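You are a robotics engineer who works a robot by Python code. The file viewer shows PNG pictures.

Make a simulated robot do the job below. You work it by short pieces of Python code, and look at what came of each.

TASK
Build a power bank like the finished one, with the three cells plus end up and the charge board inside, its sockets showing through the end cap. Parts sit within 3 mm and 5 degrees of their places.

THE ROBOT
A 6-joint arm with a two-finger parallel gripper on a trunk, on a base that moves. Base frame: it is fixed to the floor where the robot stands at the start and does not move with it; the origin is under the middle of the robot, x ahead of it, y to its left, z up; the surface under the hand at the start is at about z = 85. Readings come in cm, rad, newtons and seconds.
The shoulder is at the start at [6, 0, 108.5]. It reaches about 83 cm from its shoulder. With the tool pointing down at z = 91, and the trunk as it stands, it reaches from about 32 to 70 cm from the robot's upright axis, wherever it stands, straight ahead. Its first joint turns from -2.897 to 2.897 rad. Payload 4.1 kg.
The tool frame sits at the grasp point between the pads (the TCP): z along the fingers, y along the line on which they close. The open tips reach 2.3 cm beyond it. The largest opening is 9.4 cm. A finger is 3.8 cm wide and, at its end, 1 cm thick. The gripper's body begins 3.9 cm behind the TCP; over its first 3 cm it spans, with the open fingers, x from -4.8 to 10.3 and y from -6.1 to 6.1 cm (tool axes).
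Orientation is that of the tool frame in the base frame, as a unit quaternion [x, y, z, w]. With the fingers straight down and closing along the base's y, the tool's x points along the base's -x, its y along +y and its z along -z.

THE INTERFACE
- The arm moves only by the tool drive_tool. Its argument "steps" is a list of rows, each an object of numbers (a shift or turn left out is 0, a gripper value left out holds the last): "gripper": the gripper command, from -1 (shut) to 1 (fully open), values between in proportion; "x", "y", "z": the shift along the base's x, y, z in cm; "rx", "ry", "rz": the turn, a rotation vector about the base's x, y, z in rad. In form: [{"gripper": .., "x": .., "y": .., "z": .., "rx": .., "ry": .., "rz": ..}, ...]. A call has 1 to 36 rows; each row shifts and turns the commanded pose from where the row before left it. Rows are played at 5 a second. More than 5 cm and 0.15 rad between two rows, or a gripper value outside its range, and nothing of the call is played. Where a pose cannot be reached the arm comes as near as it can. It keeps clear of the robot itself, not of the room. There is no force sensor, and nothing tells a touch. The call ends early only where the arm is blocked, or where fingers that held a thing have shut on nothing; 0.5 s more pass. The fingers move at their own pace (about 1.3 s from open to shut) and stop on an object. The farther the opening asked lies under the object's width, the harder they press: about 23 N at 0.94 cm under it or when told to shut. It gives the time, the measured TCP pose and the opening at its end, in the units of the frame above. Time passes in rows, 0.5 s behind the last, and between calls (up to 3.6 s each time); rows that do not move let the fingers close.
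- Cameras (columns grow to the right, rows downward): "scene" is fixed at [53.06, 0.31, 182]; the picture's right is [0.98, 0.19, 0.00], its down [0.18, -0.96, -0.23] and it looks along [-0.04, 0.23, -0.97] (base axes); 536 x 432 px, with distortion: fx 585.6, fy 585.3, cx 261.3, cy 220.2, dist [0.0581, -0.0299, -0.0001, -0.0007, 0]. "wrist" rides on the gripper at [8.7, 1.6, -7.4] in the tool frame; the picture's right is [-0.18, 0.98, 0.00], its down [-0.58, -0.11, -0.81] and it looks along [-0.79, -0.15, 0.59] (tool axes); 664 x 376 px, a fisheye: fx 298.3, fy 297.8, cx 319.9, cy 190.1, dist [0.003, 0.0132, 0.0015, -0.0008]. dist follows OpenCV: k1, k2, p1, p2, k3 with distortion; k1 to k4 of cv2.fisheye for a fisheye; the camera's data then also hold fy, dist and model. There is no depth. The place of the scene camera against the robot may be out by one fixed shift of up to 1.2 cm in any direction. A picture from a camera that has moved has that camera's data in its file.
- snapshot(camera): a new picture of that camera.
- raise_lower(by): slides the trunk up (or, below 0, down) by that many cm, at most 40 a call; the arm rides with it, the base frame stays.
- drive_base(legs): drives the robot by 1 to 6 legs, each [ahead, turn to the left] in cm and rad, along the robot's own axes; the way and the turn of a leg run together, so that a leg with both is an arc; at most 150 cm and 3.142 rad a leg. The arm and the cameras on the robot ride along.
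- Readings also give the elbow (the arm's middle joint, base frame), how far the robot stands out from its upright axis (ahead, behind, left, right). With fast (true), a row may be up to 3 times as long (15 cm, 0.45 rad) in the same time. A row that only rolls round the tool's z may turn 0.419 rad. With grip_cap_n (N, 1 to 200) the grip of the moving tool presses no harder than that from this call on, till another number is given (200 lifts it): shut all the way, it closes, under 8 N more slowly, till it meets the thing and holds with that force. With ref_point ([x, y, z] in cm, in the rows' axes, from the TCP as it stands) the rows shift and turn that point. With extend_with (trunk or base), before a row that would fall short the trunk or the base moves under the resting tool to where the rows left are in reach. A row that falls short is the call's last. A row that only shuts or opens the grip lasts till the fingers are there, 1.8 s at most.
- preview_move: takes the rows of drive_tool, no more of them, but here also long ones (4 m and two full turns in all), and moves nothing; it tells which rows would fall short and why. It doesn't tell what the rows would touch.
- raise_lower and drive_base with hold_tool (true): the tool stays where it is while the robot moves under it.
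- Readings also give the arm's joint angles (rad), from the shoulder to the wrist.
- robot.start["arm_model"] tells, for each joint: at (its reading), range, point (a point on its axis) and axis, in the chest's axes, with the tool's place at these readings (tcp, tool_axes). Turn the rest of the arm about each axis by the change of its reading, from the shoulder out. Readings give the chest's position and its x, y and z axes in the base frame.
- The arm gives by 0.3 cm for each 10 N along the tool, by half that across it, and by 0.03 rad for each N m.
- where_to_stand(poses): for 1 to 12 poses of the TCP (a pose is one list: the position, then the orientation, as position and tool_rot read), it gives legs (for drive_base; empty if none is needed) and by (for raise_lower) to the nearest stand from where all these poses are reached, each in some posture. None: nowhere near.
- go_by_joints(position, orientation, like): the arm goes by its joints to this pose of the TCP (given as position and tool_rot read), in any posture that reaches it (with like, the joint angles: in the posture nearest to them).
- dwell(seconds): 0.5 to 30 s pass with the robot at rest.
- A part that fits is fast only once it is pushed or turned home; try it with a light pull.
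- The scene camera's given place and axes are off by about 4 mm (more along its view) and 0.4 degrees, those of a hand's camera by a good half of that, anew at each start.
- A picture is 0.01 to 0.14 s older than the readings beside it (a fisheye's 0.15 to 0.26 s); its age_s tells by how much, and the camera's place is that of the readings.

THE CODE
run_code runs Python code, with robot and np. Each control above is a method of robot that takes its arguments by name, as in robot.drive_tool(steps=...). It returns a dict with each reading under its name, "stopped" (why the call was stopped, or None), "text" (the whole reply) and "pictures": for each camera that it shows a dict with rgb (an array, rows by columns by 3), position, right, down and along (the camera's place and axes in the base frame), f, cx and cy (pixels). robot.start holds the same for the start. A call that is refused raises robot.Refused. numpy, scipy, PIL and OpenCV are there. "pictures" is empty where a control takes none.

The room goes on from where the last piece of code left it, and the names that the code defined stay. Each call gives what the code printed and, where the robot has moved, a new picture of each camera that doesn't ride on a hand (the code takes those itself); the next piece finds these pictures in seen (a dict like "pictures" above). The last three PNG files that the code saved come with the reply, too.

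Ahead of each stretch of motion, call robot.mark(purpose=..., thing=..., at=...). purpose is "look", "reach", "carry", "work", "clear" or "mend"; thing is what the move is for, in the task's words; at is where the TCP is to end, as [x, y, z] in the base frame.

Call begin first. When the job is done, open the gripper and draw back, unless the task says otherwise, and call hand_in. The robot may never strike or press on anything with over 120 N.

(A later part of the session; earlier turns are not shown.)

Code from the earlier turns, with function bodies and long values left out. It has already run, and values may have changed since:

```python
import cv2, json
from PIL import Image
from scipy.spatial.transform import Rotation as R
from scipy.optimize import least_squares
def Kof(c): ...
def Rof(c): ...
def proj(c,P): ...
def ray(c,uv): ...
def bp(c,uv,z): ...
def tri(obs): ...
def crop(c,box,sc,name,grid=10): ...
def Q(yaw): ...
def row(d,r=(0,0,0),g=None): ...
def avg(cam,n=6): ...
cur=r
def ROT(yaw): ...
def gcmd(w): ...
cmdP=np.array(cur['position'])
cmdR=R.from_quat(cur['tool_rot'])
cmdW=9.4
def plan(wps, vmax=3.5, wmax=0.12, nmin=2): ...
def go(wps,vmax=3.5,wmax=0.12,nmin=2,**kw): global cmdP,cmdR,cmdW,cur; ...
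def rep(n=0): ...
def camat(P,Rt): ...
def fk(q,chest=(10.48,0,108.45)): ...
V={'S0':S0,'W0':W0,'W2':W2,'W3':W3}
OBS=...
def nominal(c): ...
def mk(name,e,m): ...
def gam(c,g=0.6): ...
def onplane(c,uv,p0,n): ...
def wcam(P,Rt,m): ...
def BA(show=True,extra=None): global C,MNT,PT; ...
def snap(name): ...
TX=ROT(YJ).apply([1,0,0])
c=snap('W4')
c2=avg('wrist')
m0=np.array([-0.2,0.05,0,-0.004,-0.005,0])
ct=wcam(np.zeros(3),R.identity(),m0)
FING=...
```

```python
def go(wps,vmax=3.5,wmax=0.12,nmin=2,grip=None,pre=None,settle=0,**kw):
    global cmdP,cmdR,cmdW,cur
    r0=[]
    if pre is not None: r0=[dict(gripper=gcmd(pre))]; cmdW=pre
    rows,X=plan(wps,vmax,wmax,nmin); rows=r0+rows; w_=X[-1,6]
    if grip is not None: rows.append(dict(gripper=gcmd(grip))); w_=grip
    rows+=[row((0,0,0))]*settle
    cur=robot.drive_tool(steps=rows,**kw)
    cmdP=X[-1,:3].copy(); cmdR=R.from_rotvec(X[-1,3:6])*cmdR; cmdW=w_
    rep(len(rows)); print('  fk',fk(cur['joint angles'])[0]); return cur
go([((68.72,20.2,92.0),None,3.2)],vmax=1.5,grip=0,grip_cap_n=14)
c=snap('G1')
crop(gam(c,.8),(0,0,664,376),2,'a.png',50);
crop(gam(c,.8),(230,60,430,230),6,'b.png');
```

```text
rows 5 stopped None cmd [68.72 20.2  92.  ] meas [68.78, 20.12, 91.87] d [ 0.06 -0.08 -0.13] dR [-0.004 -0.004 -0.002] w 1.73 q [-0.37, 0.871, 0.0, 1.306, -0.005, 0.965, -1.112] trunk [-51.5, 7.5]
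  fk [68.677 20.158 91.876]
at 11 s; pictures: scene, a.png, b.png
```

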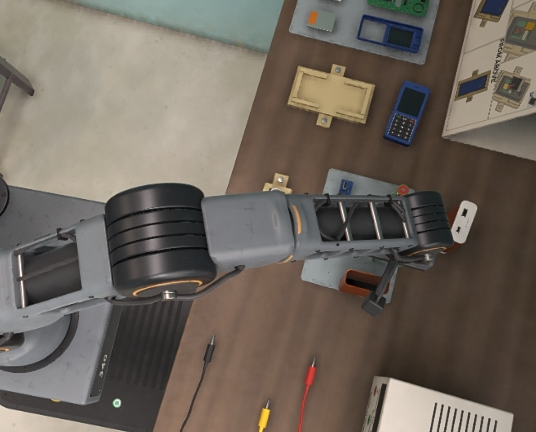

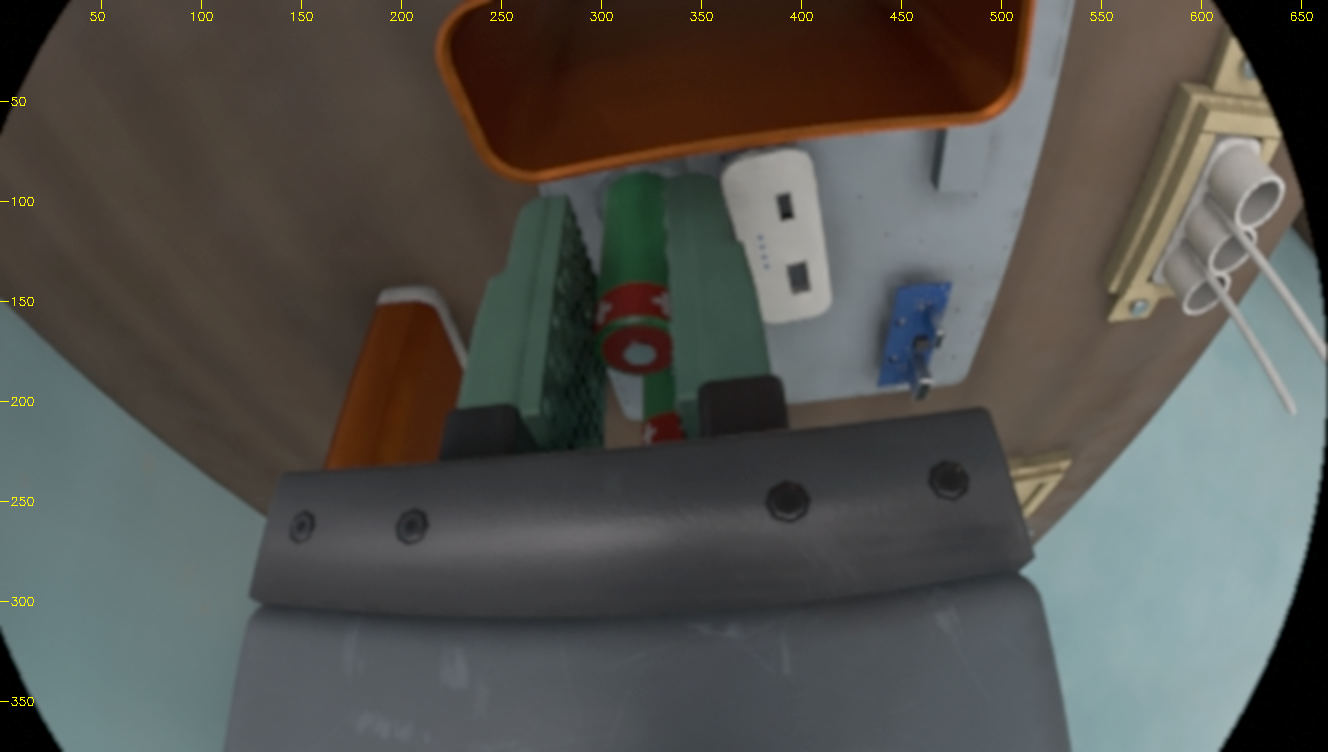

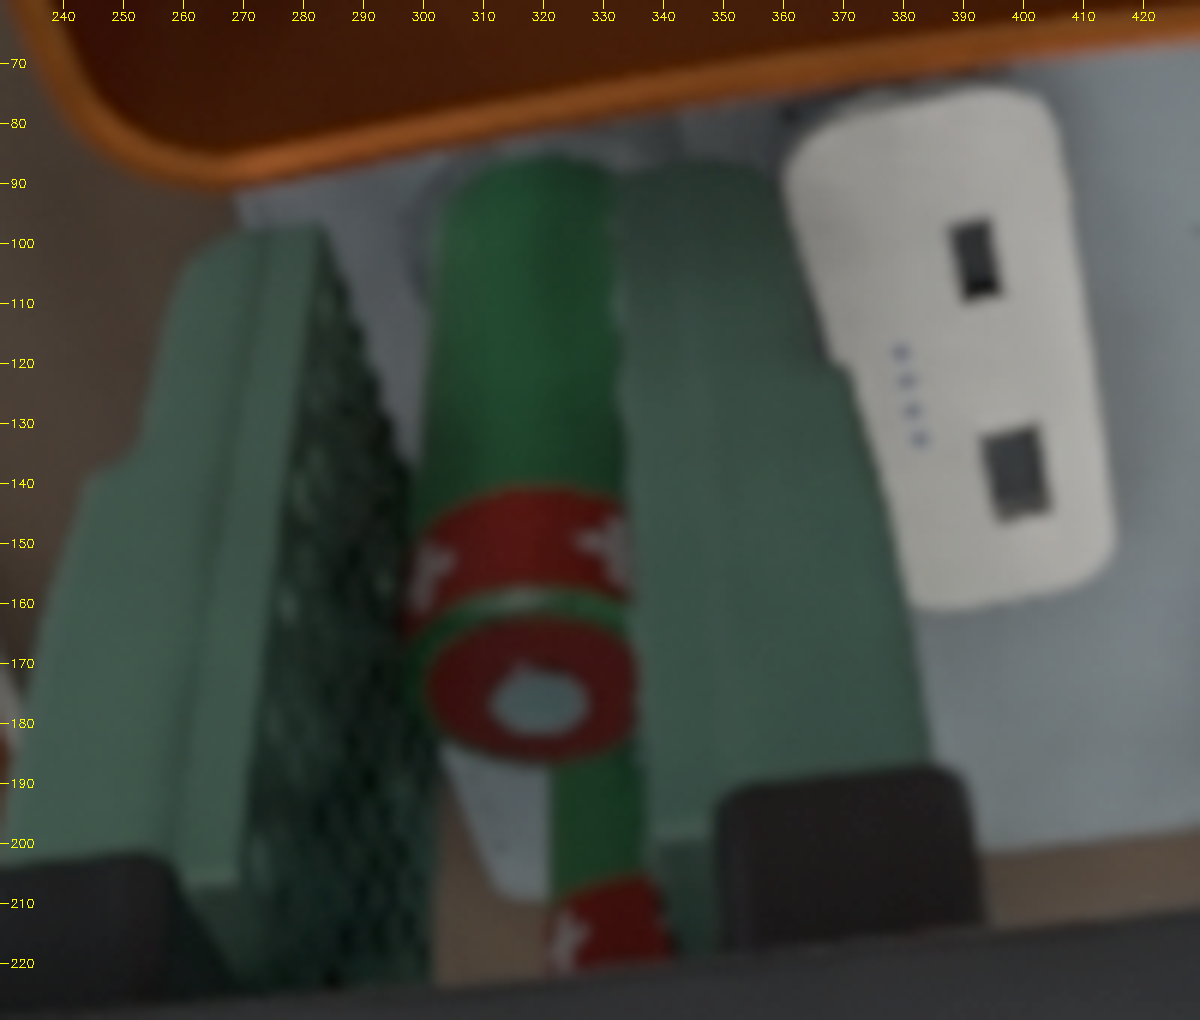

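```python
crop(gam(V['G1'],.8),(425,60,664,215),5,'c.png');
t=PT['cupC']+0.7*TX
robot.mark(purpose='carry',thing='first cell',at=[float(t[0]),float(t[1]),92.4])
go([((68.72,20.2,95.0),None,None),((64,21.5,100.6),None,None),((53,26.2,102),None,None),((t[0]-.1,t[1]+.4,100.9),None,None),((t[0],t[1]+.15,96.9),None,None)],vmax=3,settle=1)
c=snap('H1')
crop(gam(c,.8),(0,0,664,376),2,'a.png',50);
crop(gam(c,.8),(255,0,385,130),9,'b.png');
```

```text
rows 13 stopped None cmd [49.662 26.446 96.9  ] meas [49.69, 26.41, 96.7] d [ 0.028 -0.036 -0.2  ] dR [-0.004 -0.004 -0.002] w 1.73 q [-0.674, 0.415, 0.0, 1.936, -0.005, 0.789, -0.806] trunk [-51.5, 7.5]
  fk [49.671 26.422 96.74 ]
at 14 s; pictures: scene, c.png, a.png, b.png
```

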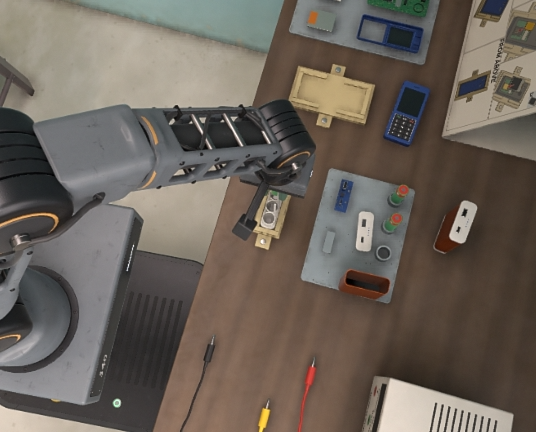

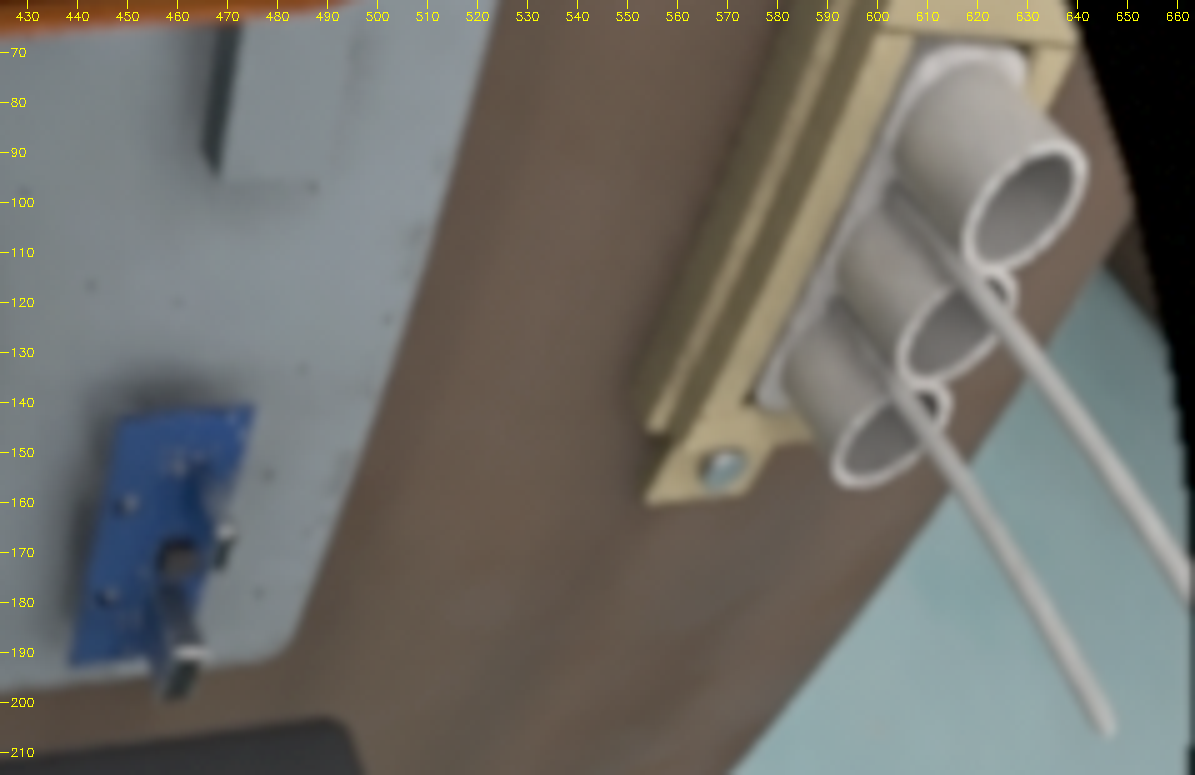

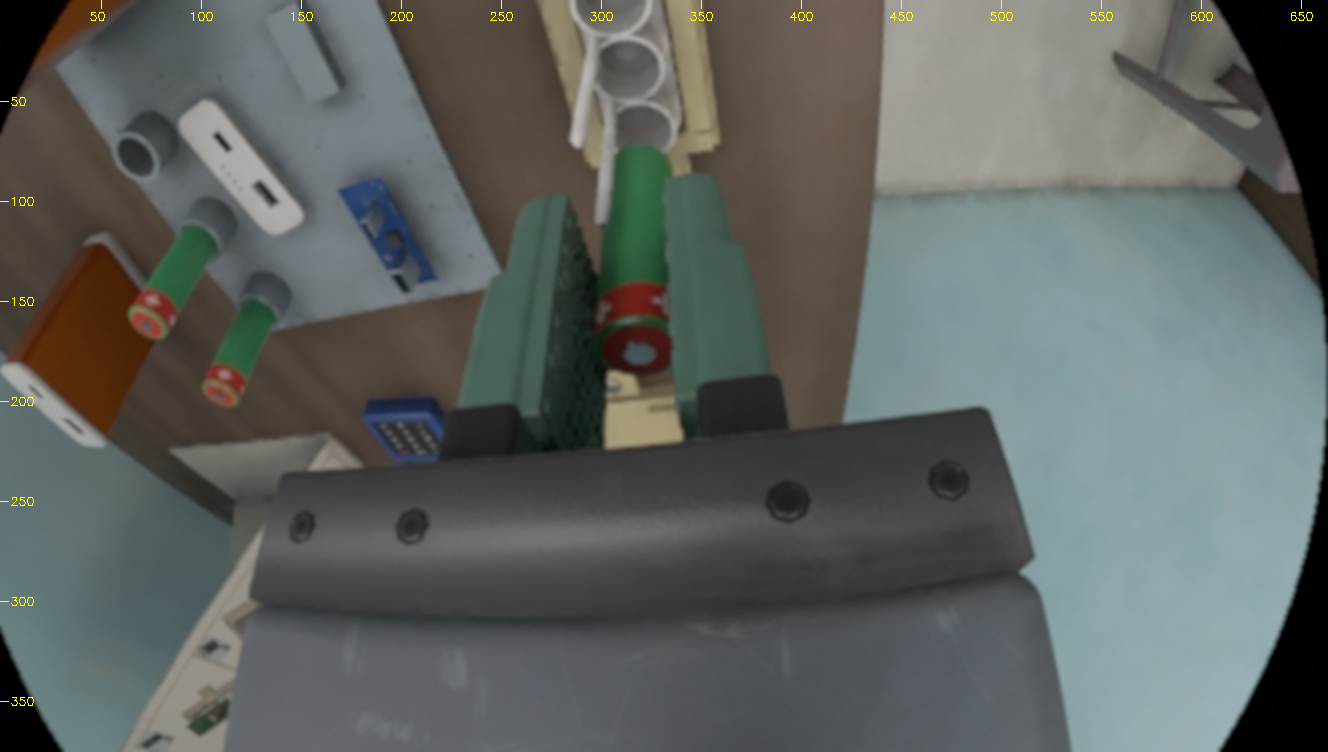

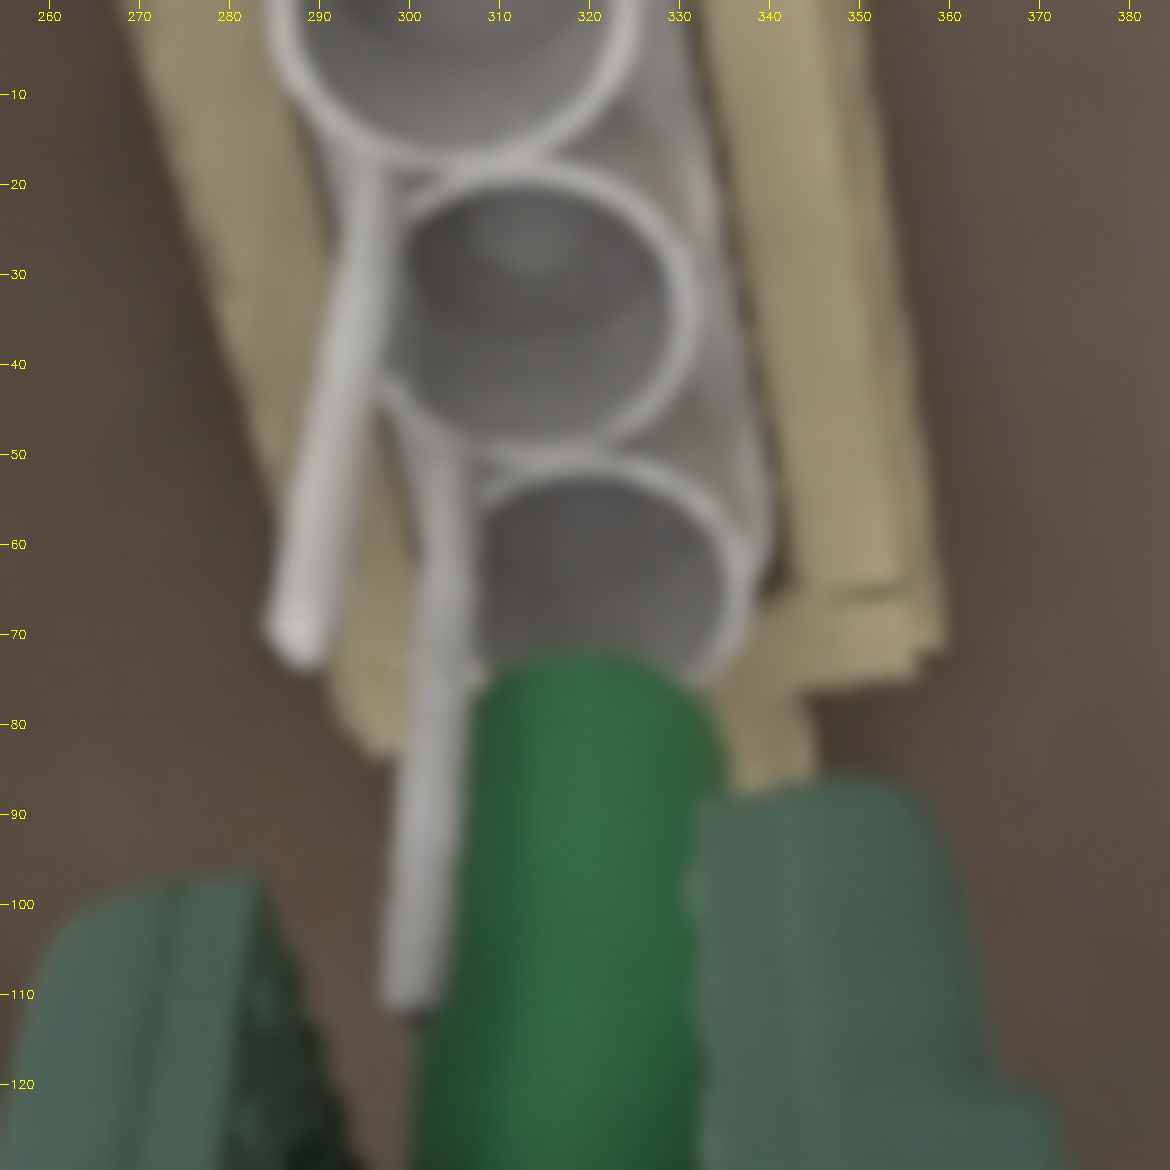

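```python
from scipy.ndimage import map_coordinates, gaussian_filter, gaussian_filter1d
def samp(img,uv): return map_coordinates(img,[uv[...,1],uv[...,0]],order=3,mode='nearest')
def gray(c): return c['rgb'].astype(float).mean(2)
def scan(c,img,P,N,rng,sign=1,thr=0):
    # strongest edge along P+t*N; returns t and strength
    ts=np.linspace(-rng,rng,61); uv=proj(c,P[:,None]+ts[None,:,None]*N[:,None]); I=samp(img,uv)
    G=gaussian_filter1d(I,2,axis=1,order=1,mode='nearest')/(ts[1]-ts[0]); G=np.abs(G) if sign==0 else G*sign
    i=G.argmax(1); ok=(i>3)&(i<57)&(G.max(1)>thr)&(uv[:,30,1]>2)&(uv[:,30,0]>2)&(uv[:,30,0]<661)
    return ts[i],G.max(1),ok
def fitcirc(c,img,P0,r,sign=1,rng=0.22,ang=(0,360),free=True,thr=60):
    P0=np.array(P0,float); a=np.radians(np.linspace(*ang,60)); N=np.c_[np.cos(a),np.sin(a),0*a]
    for it in range(3):
        t_,g_,ok=scan(c,img,P0+r*N,N,rng,sign,thr); X=(P0+(r+t_[:,None])*N)[ok]
        so=least_squares(lambda x:np.r_[np.linalg.norm(X[:,:2]-x[:2],axis=1)-(x[2] if free else r),(x[2]-r)*1e-3],[P0[0],P0[1],r],loss='cauchy',f_scale=0.015)
        P0[:2]=so.x[:2]; r=so.x[2]
    return P0,r,int((np.abs(so.fun)<0.025).sum())
def over(c,curves,box,sc,name,g=.8):
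    im=crop(gam(c,g),box,sc,None)
    for j,P in enumerate(curves):
        uv=(proj(c,P)-box[:2]+.5)*sc-.5
        for u in uv.reshape(-1,2): cv2.circle(im,(int(round(u[0])),int(round(u[1]))),1,[(255,0,0),(0,255,255),(255,255,0),(255,0,255)][j%4],-1)
    Image.fromarray(im).save(name)
def circ(P,r,n=48):
    a=np.linspace(0,2*np.pi,n,endpoint=False); return np.array(P)+r*np.c_[np.cos(a),np.sin(a),0*a]
OBS['G1']=dict(capC=(392,102.8),capA=(398.8,138.5),bpm=(448,143.3),bmm=(475.7,140.3),bpp=(437.7,193),hole2=(449.5,160.5),hole1=(445.8,179.2),screw1=(569.1,153.2),post1=(645.8,205),cupA=(629.7,100.8),cupB=(616,124.3),cupC=(602.7,146.2))
OBS['H1']=dict(cupB=(312.9,34.5),cupC=(320,66),post2=(287.8,70.3),post1=(300.3,109),capC=(110.7,70.2),capA=(132,96.2),c2=(74,162),c1=(110.2,197.2))
BA(False)
for v in ('W2','W3','W4','G1','H1'):
    for k in ('cupA','cupB','cupC'):
        P_,r_,n_=fitcirc(C[v],gray(C[v]),PT[k],0.93); u=proj(C[v],P_); print(v,k,P_,round(r_,3),n_,u,OBS[v].get(k))
        if n_>20: OBS[v][k]=tuple(u)
crop(gam(c,.8),(0,40,230,230),5,'c.png');
```

```text
mount [-0.245  0.14  -0.01  -0.001 -0.002  0.001  0.001  0.124 -0.153 -0.036
  0.135 -0.002] 
sd [0.068 0.034 0.082 0.002 0.002 0.002 0.002 0.74  0.601 0.024 0.029 0.048] 
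fing [ 0.138  0.105  0.41  -0.633  0.291  0.089 -0.002 -0.231  0.131  0.818
  0.11  -0.15 ]
W2 [-0.021 -0.099 -0.047 -0.001 -0.     0.   ] rms 0.24 post2 0.38
W3 [-0.012  0.031 -0.008  0.     0.    -0.   ] rms 0.23 post1 0.38
S0 [-0.681  0.157 -0.99  -0.    -0.     0.001] rms 0.16 hole2 0.38
W0 [-0.048  0.015  0.009  0.     0.     0.001] rms 0.32 cupA 0.44
W1 [ 0.037 -0.025 -0.011 -0.001 -0.    -0.001] rms 0.24 finA 0.29
W4 [ 0.007 -0.022 -0.002  0.     0.     0.   ] rms 0.12 hole1 0.17
G1 [ 0.004  0.097  0.039  0.     0.    -0.   ] rms 0.21 cupB 0.40
H1 [ 0.034  0.002  0.022 -0.     0.    -0.   ] rms 0.44 post1 0.85
W2 cupA [49.363 22.786 88.116] 0.906 56 [367.624  13.307] (367.9, 13.1)
W2 cupB [49.545 24.899 88.078] 0.898 56 [385.753  33.22 ] (386.2, 32.9)
W2 cupC [49.72  26.985 88.085] 0.887 51 [401.945  51.997] (402.1, 51.8)
W3 cupA [49.359 22.78  88.116] 0.899 61 [478.54  32.73] (478.5, 32.5)
W3 cupB [49.516 24.901 88.078] 0.897 52 [475.294  57.998] (475.3, 57.6)
W3 cupC [49.702 26.971 88.085] 0.888 51 [471.742  80.813] (471.5, 80.8)
W4 cupA [49.348 22.787 88.116] 0.873 53 [598.008  65.314] (598, 65.3)
W4 cupB [49.449 24.927 88.078] 0.898 37 [588.379  89.131] (587.9, 88.8)
W4 cupC [49.648 27.015 88.085] 0.871 35 [578.538 110.577] (578.2, 110.3)
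G1 cupA [49.34  22.784 88.116] 0.864 43 [629.671 100.991] (629.7, 100.8)
G1 cupB [49.432 24.954 88.078] 0.9 34 [616.155 125.347] (616, 124.3)
G1 cupC [49.678 27.004 88.085] 0.874 29 [602.788 146.348] (602.7, 146.2)
H1 cupA [49.336 22.779 88.116] 0.923 31 [304.887   0.684] None
H1 cupB [49.524 24.895 88.078] 0.925 52 [312.82   34.657] (312.9, 34.5)
H1 cupC [49.688 27.001 88.085] 0.91 35 [320.103  65.482] (320, 66)
at 14 s; pictures: c.png
```

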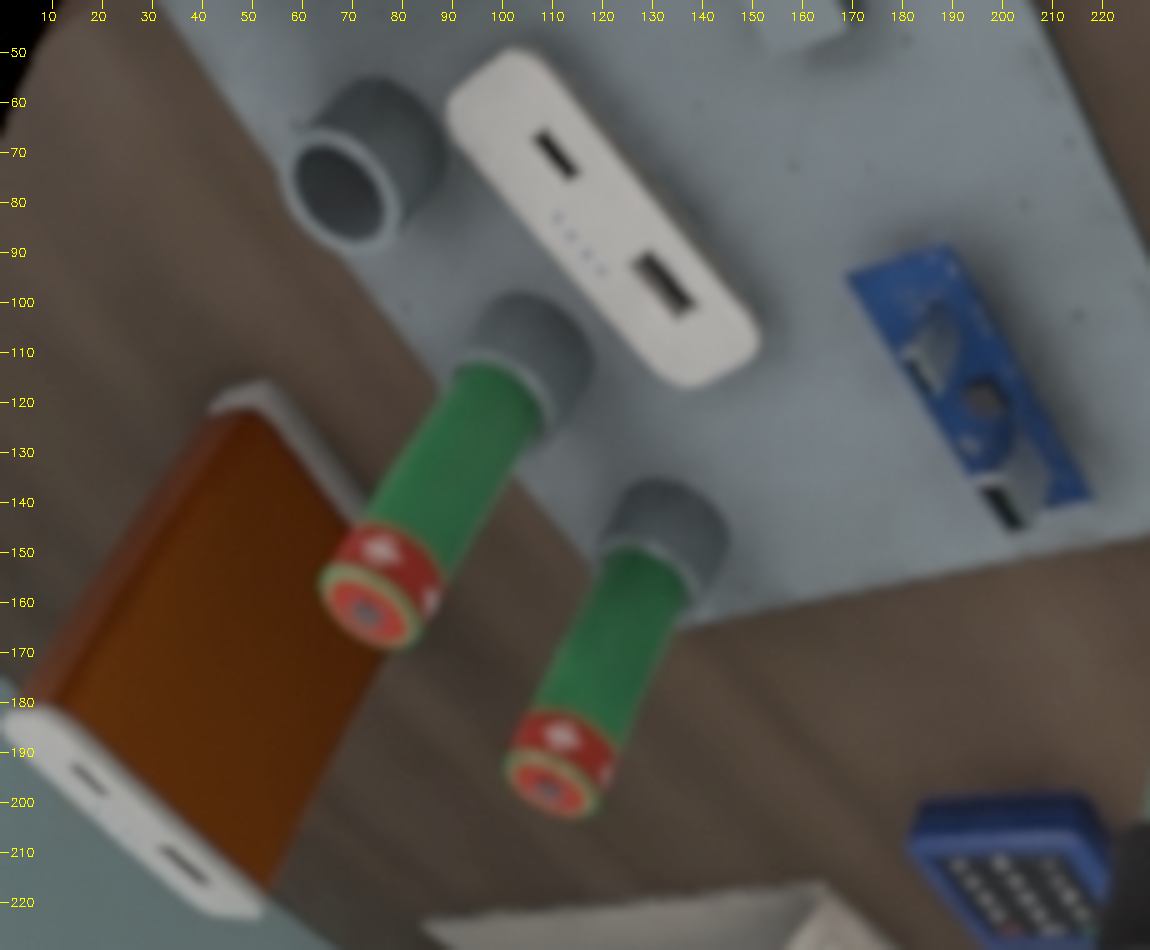

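```python
OBS['W4'].update(cupB=(587.9,88.8),cupC=(578.2,110.3),sp1=(462.2,120.9),sp2=(462.6,145.1),sp3=(426.3,82.3))
OBS['G1'].update(cupB=(616,124.6),sp2=(476.3,178.3),sp3=(442.7,116.7))
OBS['W3'].update(sp1=(358.8,100.1),sp2=(367.6,123.8),sp3=(296.2,53)); OBS['W2'].update(sp1=(338.4,112.1))
OBS['H1'].update(sp1=(215.1,102.4),sp3=(158.3,72.6),c2=(72.9,162),c1=(109.3,197.4),bpm=(168.6,94.3),bmm=(189,87.8),bmp=(218.6,139),finC=(17.3,195.3),finA=(36.5,212.5),post1=(300.3,108.5))
BA()
def green(c):
    a=c['rgb'].astype(float); return a[...,1]-a[...,0]
def red(c): return c['rgb'][...,0].astype(float)
def totool(c,P): return c['Rt'].inv().apply(np.asarray(P)-c['P'])
def fromtool(c,P): return c['Rt'].apply(P)+c['P']
print('cell top in tool at grasp',totool(C['G1'],PT['c3']))
c=C['H1']; zt=totool(C['G1'],PT['c3'])[2]
top=bp(c,(319.4,176.4),c['P'][2]-zt); print('top',top,totool(c,top))
for L in (6.4,6.5):
  for img,sg in ((green(c),-1),(red(c),1),(gray(c),1)):
    B,r_,n_=fitcirc(c,img,top-[0,0,L],0.9,sg,ang=(175,300),free=False,thr=20); print(L,B,n_,totool(c,B),'off',B-PT['cupC'])
over(c,[circ(B,.9),circ(PT['cupC'],.94),circ(top-[0,0,.06],.9)],(270,40,370,200),7,'a.png')
```

```text
mount [-0.244  0.133 -0.022 -0.002 -0.001  0.001  0.002 -0.009 -0.014 -0.037
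  0.134 -0.001] 
sd [0.068 0.033 0.081 0.002 0.002 0.002 0.002 0.728 0.596 0.024 0.029 0.048] 
fing [ 0.139  0.095  0.369 -0.602  0.278  0.094  0.03  -0.243  0.117  0.841
  0.115 -0.149]
W2 [-0.031 -0.117 -0.023 -0.001 -0.     0.   ] rms 0.23 bmm 0.50
W3 [-0.012  0.031 -0.011  0.     0.    -0.   ] rms 4.80 sp3 21.45
S0 [-0.638  0.135 -1.043  0.     0.     0.001] rms 0.15 hole2 0.38
W0 [-0.043  0.017  0.01   0.     0.     0.001] rms 0.32 post2 0.42
W1 [ 0.038 -0.026 -0.013 -0.001 -0.    -0.001] rms 0.25 finC 0.30
W4 [ 0.004 -0.024 -0.     0.    -0.     0.   ] rms 0.10 sp3 0.17
G1 [ 0.004  0.083  0.041  0.     0.    -0.   ] rms 0.25 sp3 0.50
H1 [ 0.043  0.013  0.001 -0.     0.     0.   ] rms 0.40 post1 1.26
bmm [59.729 26.693 86.111] [0.036 0.064 0.094]
bmp [60.221 32.273 86.116] [0.047 0.079 0.111]
bpm [61.707 26.552 86.11 ] [0.036 0.066 0.095]
bpp [62.205 32.149 86.103] [0.042 0.086 0.11 ]
c1 [69.536 30.358 91.861] [0.047 0.082 0.1  ]
c2 [69.128 25.571 91.854] [0.044 0.076 0.097]
c3 [68.722 20.814 91.834] [0.046 0.076 0.105]
capA [64.966 25.39  86.098] [0.039 0.07  0.099]
capC [65.116 22.518 86.086] [0.037 0.066 0.098]
cupA [49.348 22.776 88.119] [0.037 0.053 0.086]
cupB [49.525 24.873 88.095] [0.037 0.055 0.087]
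cupC [49.698 26.979 88.09 ] [0.037 0.057 0.089]
finA [78.753 27.79  93.828] [0.072 0.096 0.118]
finC [78.097 24.96  93.836] [0.07  0.092 0.115]
hole1 [61.659 30.362 86.169] [0.039 0.074 0.101]
hole2 [61.48  28.34  86.093] [0.039 0.077 0.105]
post1 [50.245 25.811 93.747] [0.037 0.057 0.083]
post2 [50.085 23.708 93.793] [0.037 0.056 0.083]
screw1 [50.027 30.428 85.618] [0.044 0.065 0.097]
screw2 [49.068 19.31  85.503] [0.053 0.079 0.154]
screwP [55.553 42.408 85.555] [0.059 0.118 0.147]
sp1 [58.963 29.091 85.387] [0.039 0.068 0.1  ]
sp2 [58.668 32.056 85.379] [0.046 0.105 0.119]
sp3 [61.939 24.753 85.393] [0.038 0.07  0.101]
cell top in tool at grasp [-0.581  0.074  0.074]
top [49.739 27.089 96.627] [-0.666 -0.002  0.072]
6.4 [49.79  27.058 90.227] 45 [-0.663 -0.04   6.472] off [0.092 0.079 2.136]
6.4 [49.76  27.072 90.227] 52 [-0.675 -0.009  6.472] off [0.062 0.094 2.136]
6.4 [49.755 27.07  90.227] 47 [-0.673 -0.004  6.472] off [0.057 0.092 2.136]
6.5 [49.804 27.117 90.127] 45 [-0.724 -0.048  6.572] off [0.106 0.139 2.036]
6.5 [49.774 27.127 90.127] 49 [-0.731 -0.018  6.572] off [0.077 0.148 2.036]
6.5 [49.77  27.126 90.127] 46 [-0.73  -0.013  6.572] off [0.072 0.148 2.036]
at 14 s; pictures: a.png
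```

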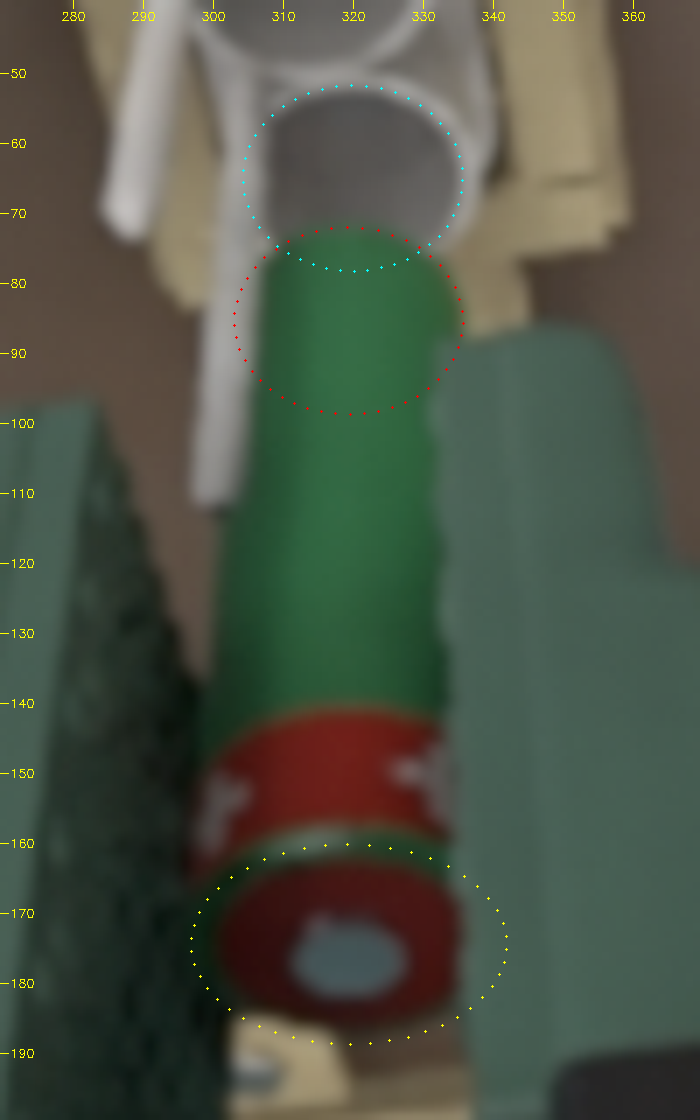

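```python
OBS['W3'].pop('sp3'); OBS['H1']['post1']=(300.3,109.8)
BA(False)
def view(name):
    c=snap(name); C[name]=mk(name,np.zeros(6),MNT); return C[name]
def celloff(c,cup,refs,zb,ang=(175,300),save='a.png'):
    ds=[]
    for k,an in refs:
        P_,r_,n_=fitcirc(c,gray(c),PT[k],0.925,ang=an,free=False); ds.append(P_-PT[k]); print(k,P_-PT[k],n_)
    d=np.mean(ds,0)
    B,r_,n_=fitcirc(c,green(c),fromtool(c,[-0.7,0,zb]),0.9,-1,rng=.3,ang=ang,free=False,thr=20)
    print('bottom tool',totool(c,B),n_,'off',B-PT[cup]-d)
    over(c,[circ(B,.9),circ(PT[cup]+d,.94)],(265,10,375,140),8,save)
    return d,B
go([(cmdP+[-0.055,-0.11,-1.65],None,None)],vmax=1,settle=1)
c=view('H2')
d,B=celloff(c,'cupC',[('cupA',(0,360)),('cupB',(0,360))],6.53)
print('by tool',fromtool(c,[-0.705,-0.012,6.53])-PT['cupC']-d)
```

```text
mount [-0.243  0.134 -0.019 -0.002 -0.001  0.001  0.002  0.028 -0.171 -0.036
  0.135 -0.001] 
sd [0.068 0.033 0.081 0.002 0.002 0.002 0.002 0.726 0.585 0.024 0.029 0.048] 
fing [ 0.142  0.084  0.377 -0.611  0.28   0.101  0.023 -0.244  0.116  0.841
  0.119 -0.142]
W2 [-0.032 -0.114 -0.023 -0.001  0.     0.   ] rms 0.21 bmm 0.51
W3 [-0.01   0.025 -0.003  0.     0.    -0.   ] rms 0.20 capC 0.36
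S0 [-0.653  0.148 -1.023  0.     0.     0.   ] rms 0.15 hole2 0.39
W0 [-0.043  0.017  0.009  0.     0.     0.001] rms 0.32 cupA 0.42
W1 [ 0.038 -0.027 -0.014 -0.001 -0.    -0.001] rms 0.25 finC 0.30
W4 [ 0.004 -0.023  0.003  0.     0.     0.   ] rms 0.11 post2 0.22
G1 [ 0.003  0.085  0.045  0.     0.    -0.   ] rms 0.20 cupB 0.38
H1 [ 0.042  0.016 -0.012 -0.     0.     0.   ] rms 0.19 post1 0.37
rows 5 stopped None cmd [49.607 26.336 95.25 ] meas [49.55, 26.5, 95.22] d [-0.057  0.164 -0.03 ] dR [-0.004 -0.004 -0.002] w 1.73 q [-0.674, 0.447, 0.0, 1.946, -0.007, 0.749, -0.806] trunk [-51.5, 7.5]
  fk [49.617 26.351 95.124]
cupA [-0.059  0.039  0.   ] 41
cupB [-0.053  0.054  0.   ] 57
bottom tool [-0.676 -0.025  6.53 ] 50 off [0.049 0.068 0.512]
by tool [0.039 0.099 0.512]
at 15 s; pictures: scene, a.png
```

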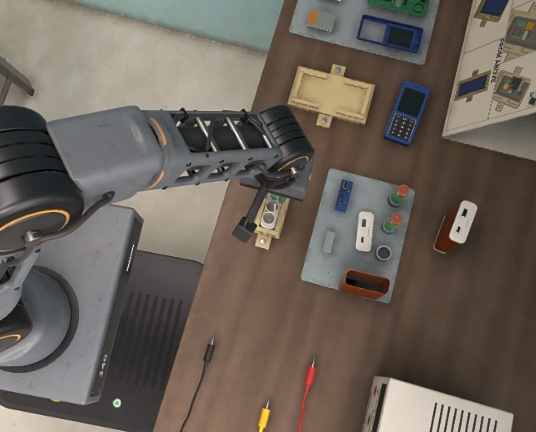

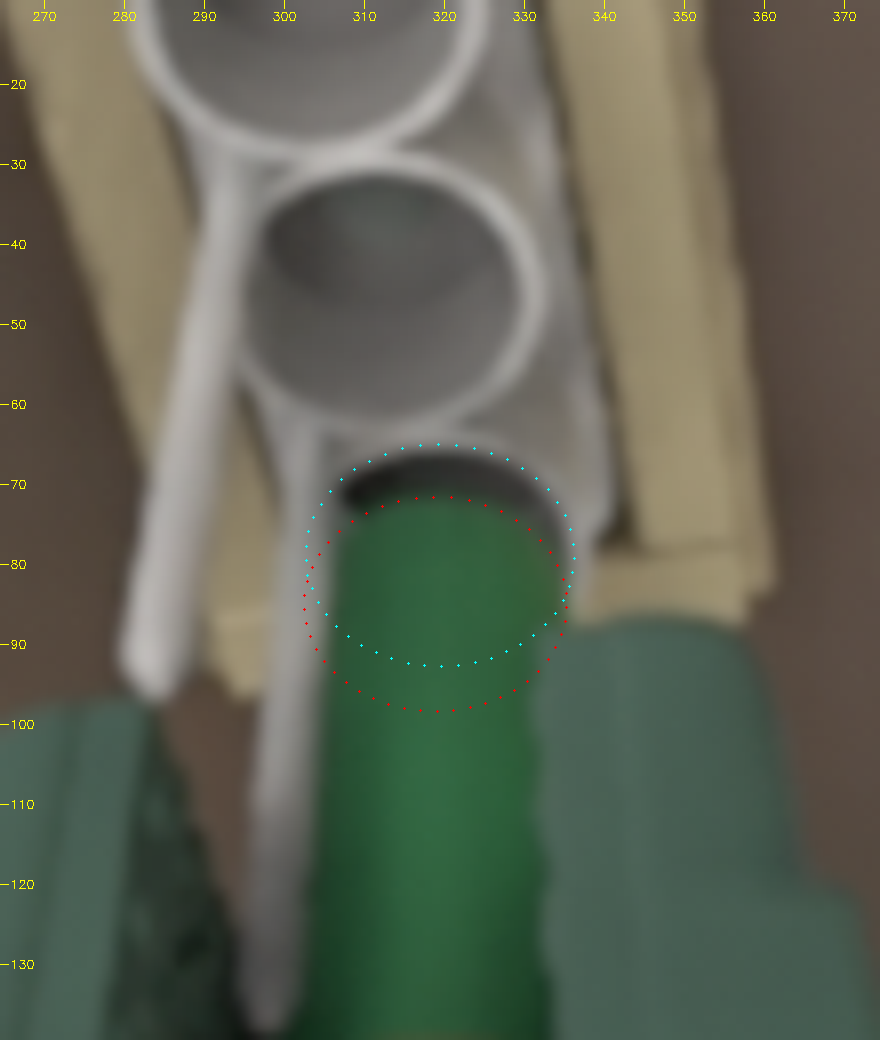

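```python
for z in (85.6,85.8,86,86.2): print(z,bp(C['H1'],(313,25),z)-PT['cupB'])
go([(cmdP+[-0.03,-0.055,-0.3],None,None),(cmdP+[-0.03,-0.055,-1.1],None,None)],vmax=.6,settle=1)
c=view('H3')
crop(gam(c,.8),(255,10,385,200),6,'a.png');
for k in ('cupA','cupB'):
    P_,r_,n_=fitcirc(c,gray(c),PT[k],0.925,free=False); print(k,P_-PT[k],n_,totool(c,P_))
```

```text
85.6 [ 0.154  0.388 -2.502]
85.8 [ 0.127  0.311 -2.302]
86 [ 0.101  0.235 -2.102]
86.2 [ 0.074  0.159 -1.902]
rows 5 stopped None cmd [49.577 26.281 94.15 ] meas [49.66, 26.33, 94.03] d [ 0.083  0.049 -0.12 ] dR [-0.004 -0.004 -0.002] w 1.73 q [-0.672, 0.469, 0.0, 1.951, -0.007, 0.721, -0.806] trunk [-51.5, 7.5]
  fk [49.66  26.28  94.066]
cupA [-0.005 -0.041  0.   ] 53 [3.552 0.019 5.937]
cupB [ 0.012 -0.02   0.   ] 52 [1.427 0.01  5.954]
at 16 s; pictures: scene, a.png
```

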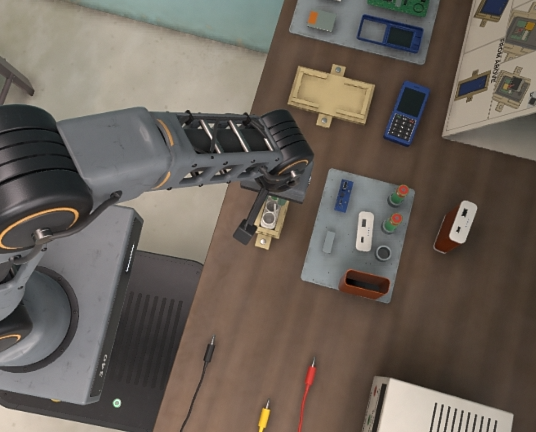

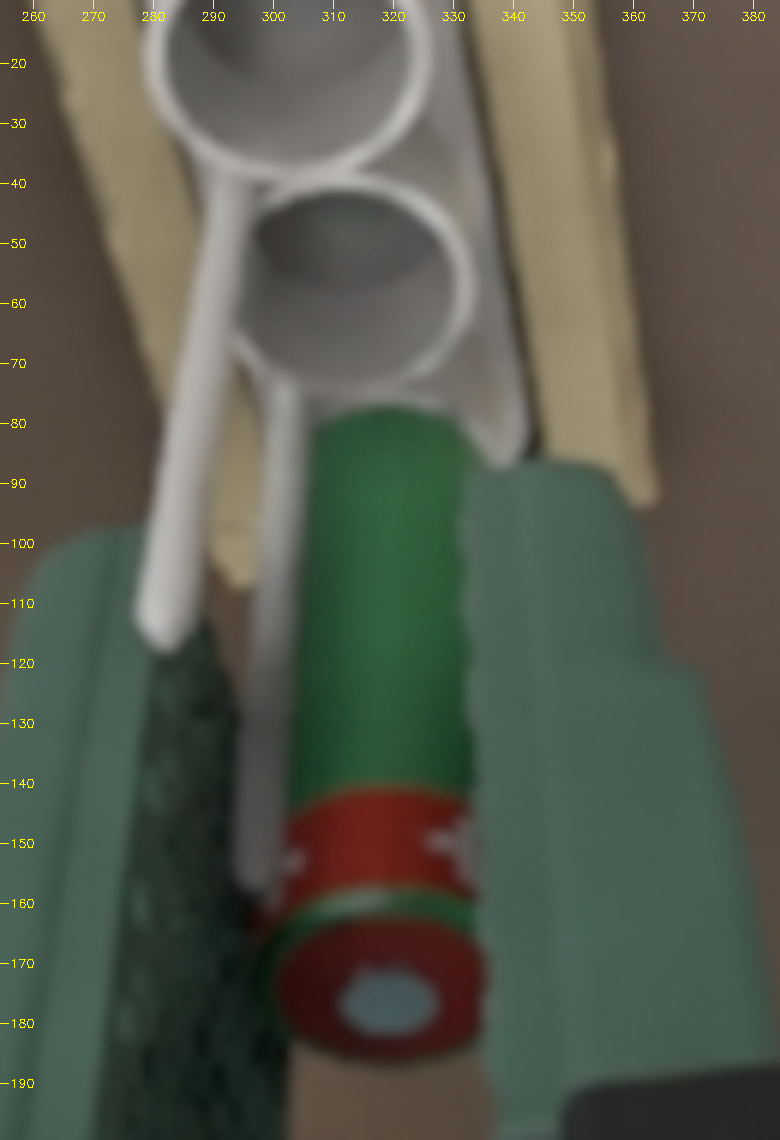

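```python
for z in (85.5,85.7,85.9,86.1,86.3):
    print(z,np.linalg.norm((bp(c,(313.5,57.3),z)-PT['cupB'])[:2]),np.linalg.norm((bp(c,(306,24),z)-PT['cupA'])[:2]),np.linalg.norm((bp(C['H2'],(314,48.5),z)-PT['cupB']-d)[:2]))
for k,uv in (('cupA',(268.2,220.2)),('cupB',(271.5,208.3))):
    for z in (85.7,86,86.3): print(k,z,bp(C['S0'],uv,z)-PT[k])
```

```text
85.5 1.3533298915521867 1.2549487155660295 1.4025676099849609
85.7 1.2461769902492454 1.1750554550707017 1.303092731358098
85.9 1.139055100107561 1.0952824620266841 1.2036825549064607
86.1 1.031973878318541 1.0156580753857591 1.1043545535662342
86.3 0.9249474495229095 0.9362202122954858 1.0051330894499761
cupA 85.7 [-0.011  0.158 -2.427]
cupA 86 [-0.001  0.087 -2.127]
cupA 86.3 [ 0.009  0.017 -1.827]
cupB 85.7 [-0.019  0.187 -2.402]
cupB 86 [-0.01   0.11  -2.102]
cupB 86.3 [-0.001  0.032 -1.802]
at 16 s; pictures: none, as the robot has not moved
```

```python
robot.mark(purpose='work',thing='first cell',at=[49.6,26.3,92.8])
go([(cmdP+[0,0,-1.55],None,None)],vmax=.7)
c=view('H4')
crop(gam(c,.8),(255,10,385,200),6,'a.png');
for k in ('cupA','cupB'):
    P_,r_,n_=fitcirc(c,gray(c),PT[k],0.925,free=False); print(k,P_-PT[k],n_,totool(c,P_))
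```

```text
rows 4 stopped None cmd [49.577 26.281 92.6  ] meas [49.56, 26.27, 92.91] d [-0.017 -0.011  0.31 ] dR [ 0.003 -0.006 -0.005] w 1.74 q [-0.672, 0.492, 0.0, 1.958, -0.003, 0.688, -0.81] trunk [-51.5, 7.5]
  fk [49.593 26.288 92.922]
cupA [-0.079 -0.047  0.   ] 61 [ 3.586 -0.006  4.807]
cupB [-0.072 -0.032  0.   ] 51 [ 1.467 -0.003  4.837]
at 18 s; pictures: scene, a.png
```

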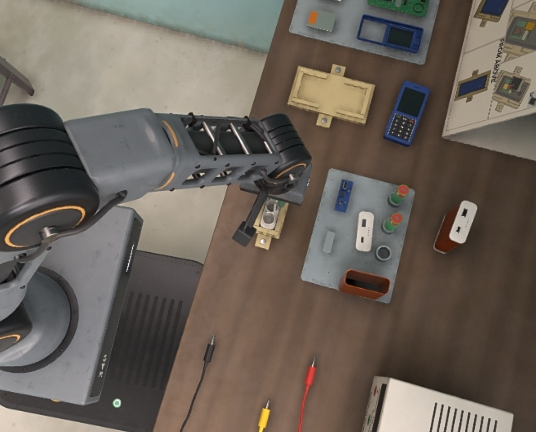

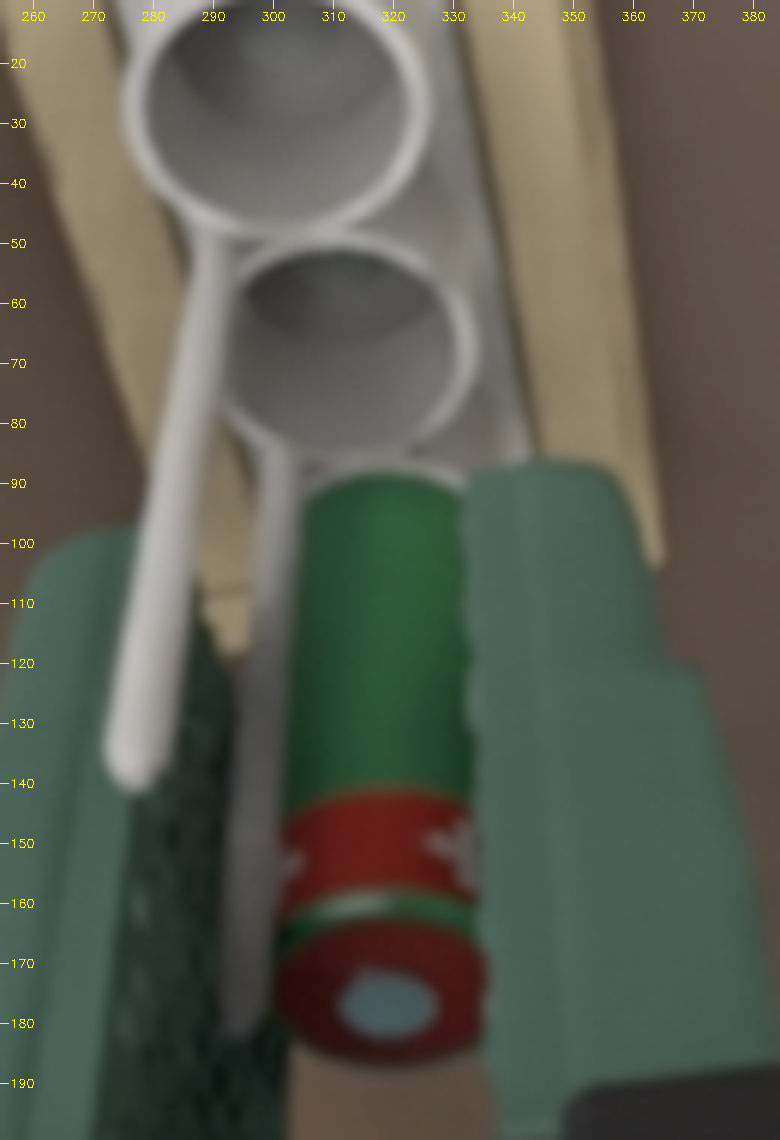

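```python
robot.mark(purpose='clear',thing='first cell',at=[49.6,26.3,97])
go([(cmdP+[0,0,4.4],None,None)],vmax=2.5,pre=3.2)
c=view('R1')
crop(gam(c,.8),(255,0,385,190),5,'c.png');
g=np.array([69.08,24.95,92.0])
robot.mark(purpose='reach',thing='second cell',at=g.tolist())
go([((58,25.7,98),None,None),((g[0]-1,g[1],96.8),None,None),((g[0],g[1],95),None,None),(g,None,None)],vmax=3,grip=0)
c=view('G2')
crop(gam(c,.8),(0,0,664,376),2,'a.png',50);
print(proj(c,PT['c2']))
```

```text
rows 5 stopped None cmd [49.577 26.281 97.   ] meas [49.35, 26.27, 96.97] d [-0.227 -0.011 -0.03 ] dR [ 0.     0.    -0.002] w 3.16 q [-0.672, 0.403, 0.0, 1.946, 0.002, 0.794, -0.813] trunk [-51.5, 7.5]
  fk [49.405 26.214 96.982]
rows 11 stopped None cmd [69.08 24.95 92.  ] meas [68.94, 24.93, 91.96] d [-0.14 -0.02 -0.04] dR [-0.001  0.001 -0.002] w 1.76 q [-0.443, 0.946, 0.0, 1.162, 0.0, 1.035, -1.042] trunk [-51.5, 7.5]
  fk [69.073 24.943 91.953]
[318.381 175.517]
at 24 s; pictures: scene, c.png, a.png
```

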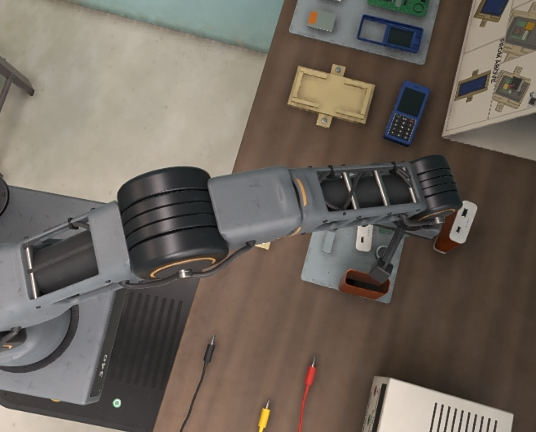

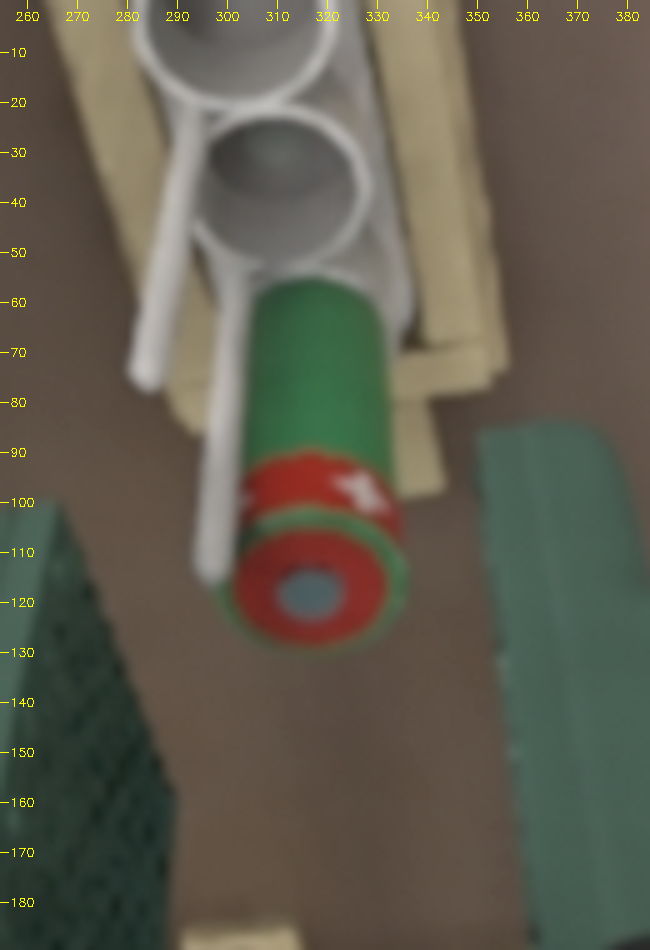

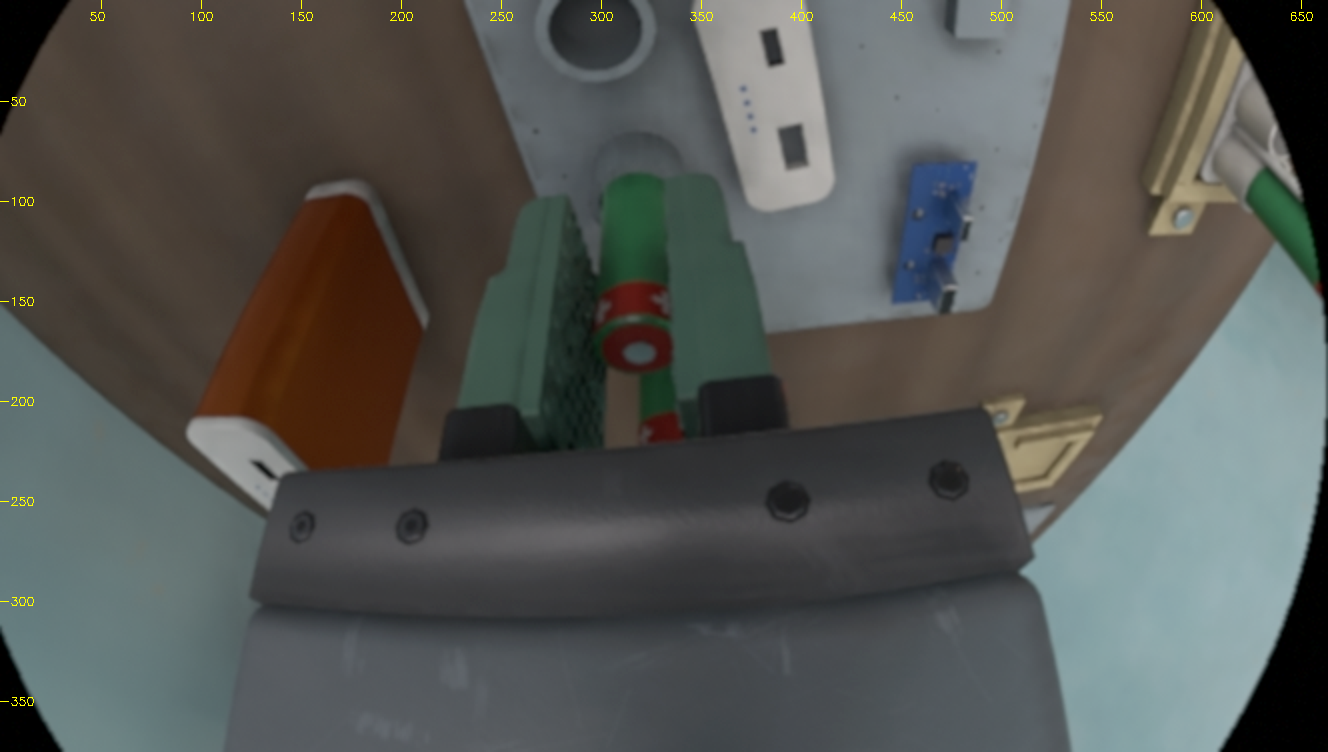

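```python
def gos(segs,grip=None,pre=None,settle=0,dry=False,**kw):
    global cmdP,cmdR,cmdW,cur
    old=(cmdP.copy(),cmdR,cmdW); rows=[]
    if pre is not None: rows=[dict(gripper=gcmd(pre))]; cmdW=pre
    for wps,v in segs:
        r_,X=plan(wps,v); rows+=r_
        if dry: print(X[1:])
        cmdP=X[-1,:3].copy(); cmdR=R.from_rotvec(X[-1,3:6])*cmdR; cmdW=X[-1,6]
    if grip is not None: rows.append(dict(gripper=gcmd(grip))); cmdW=grip
    rows+=[row((0,0,0))]*settle
    if dry: cmdP,cmdR,cmdW=old; return
    try: cur=robot.drive_tool(steps=rows,**kw)
    except Exception:
        cmdP,cmdR,cmdW=old; raise
    rep(len(rows)); print('  fk',fk(cur['joint angles'])[0]); return cur
for k in ('cupA','cupB'):
    P_,r_,n_=fitcirc(C['R1'],gray(C['R1']),PT[k],0.925,free=False); print(k,P_-PT[k],n_)
robot.mark(purpose='carry',thing='second cell',at=[49.4,24.2,92.9])
gos([([((69.08,24.95,95.2),None,None),((64,24.8,100.8),None,None),((54,24.2,102),None,None),((49.3,24.14,101.3),None,None)],3.3),([((49.36,24.16,99),None,None),((49.46,24.19,96.9),None,None)],2)],settle=1)
c=view('H5')
d,B=celloff(c,'cupB',[('cupA',(0,360)),('cupB',(160,320))],6.56)
print(c['P'])
```

```text
cupA [-0.026  0.078  0.   ] 34
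cupB [-0.028  0.119  0.   ] 46
rows 15 stopped None cmd [49.46 24.19 96.9 ] meas [49.43, 24.09, 96.97] d [-0.03 -0.1   0.07] dR [-0.003  0.003 -0.002] w 1.77 q [-0.63, 0.377, 0.0, 1.995, 0.002, 0.773, -0.855] trunk [-51.5, 7.5]
  fk [49.474 24.076 96.773]
cupA [-0.069 -0.042  0.   ] 61
cupB [-0.063 -0.015  0.   ] 54
bottom tool [-0.666 -0.066  6.56 ] 48 off [ 0.107 -0.085  2.208]
[49.461 24.11  96.872]
at 27 s; pictures: scene, a.png
```

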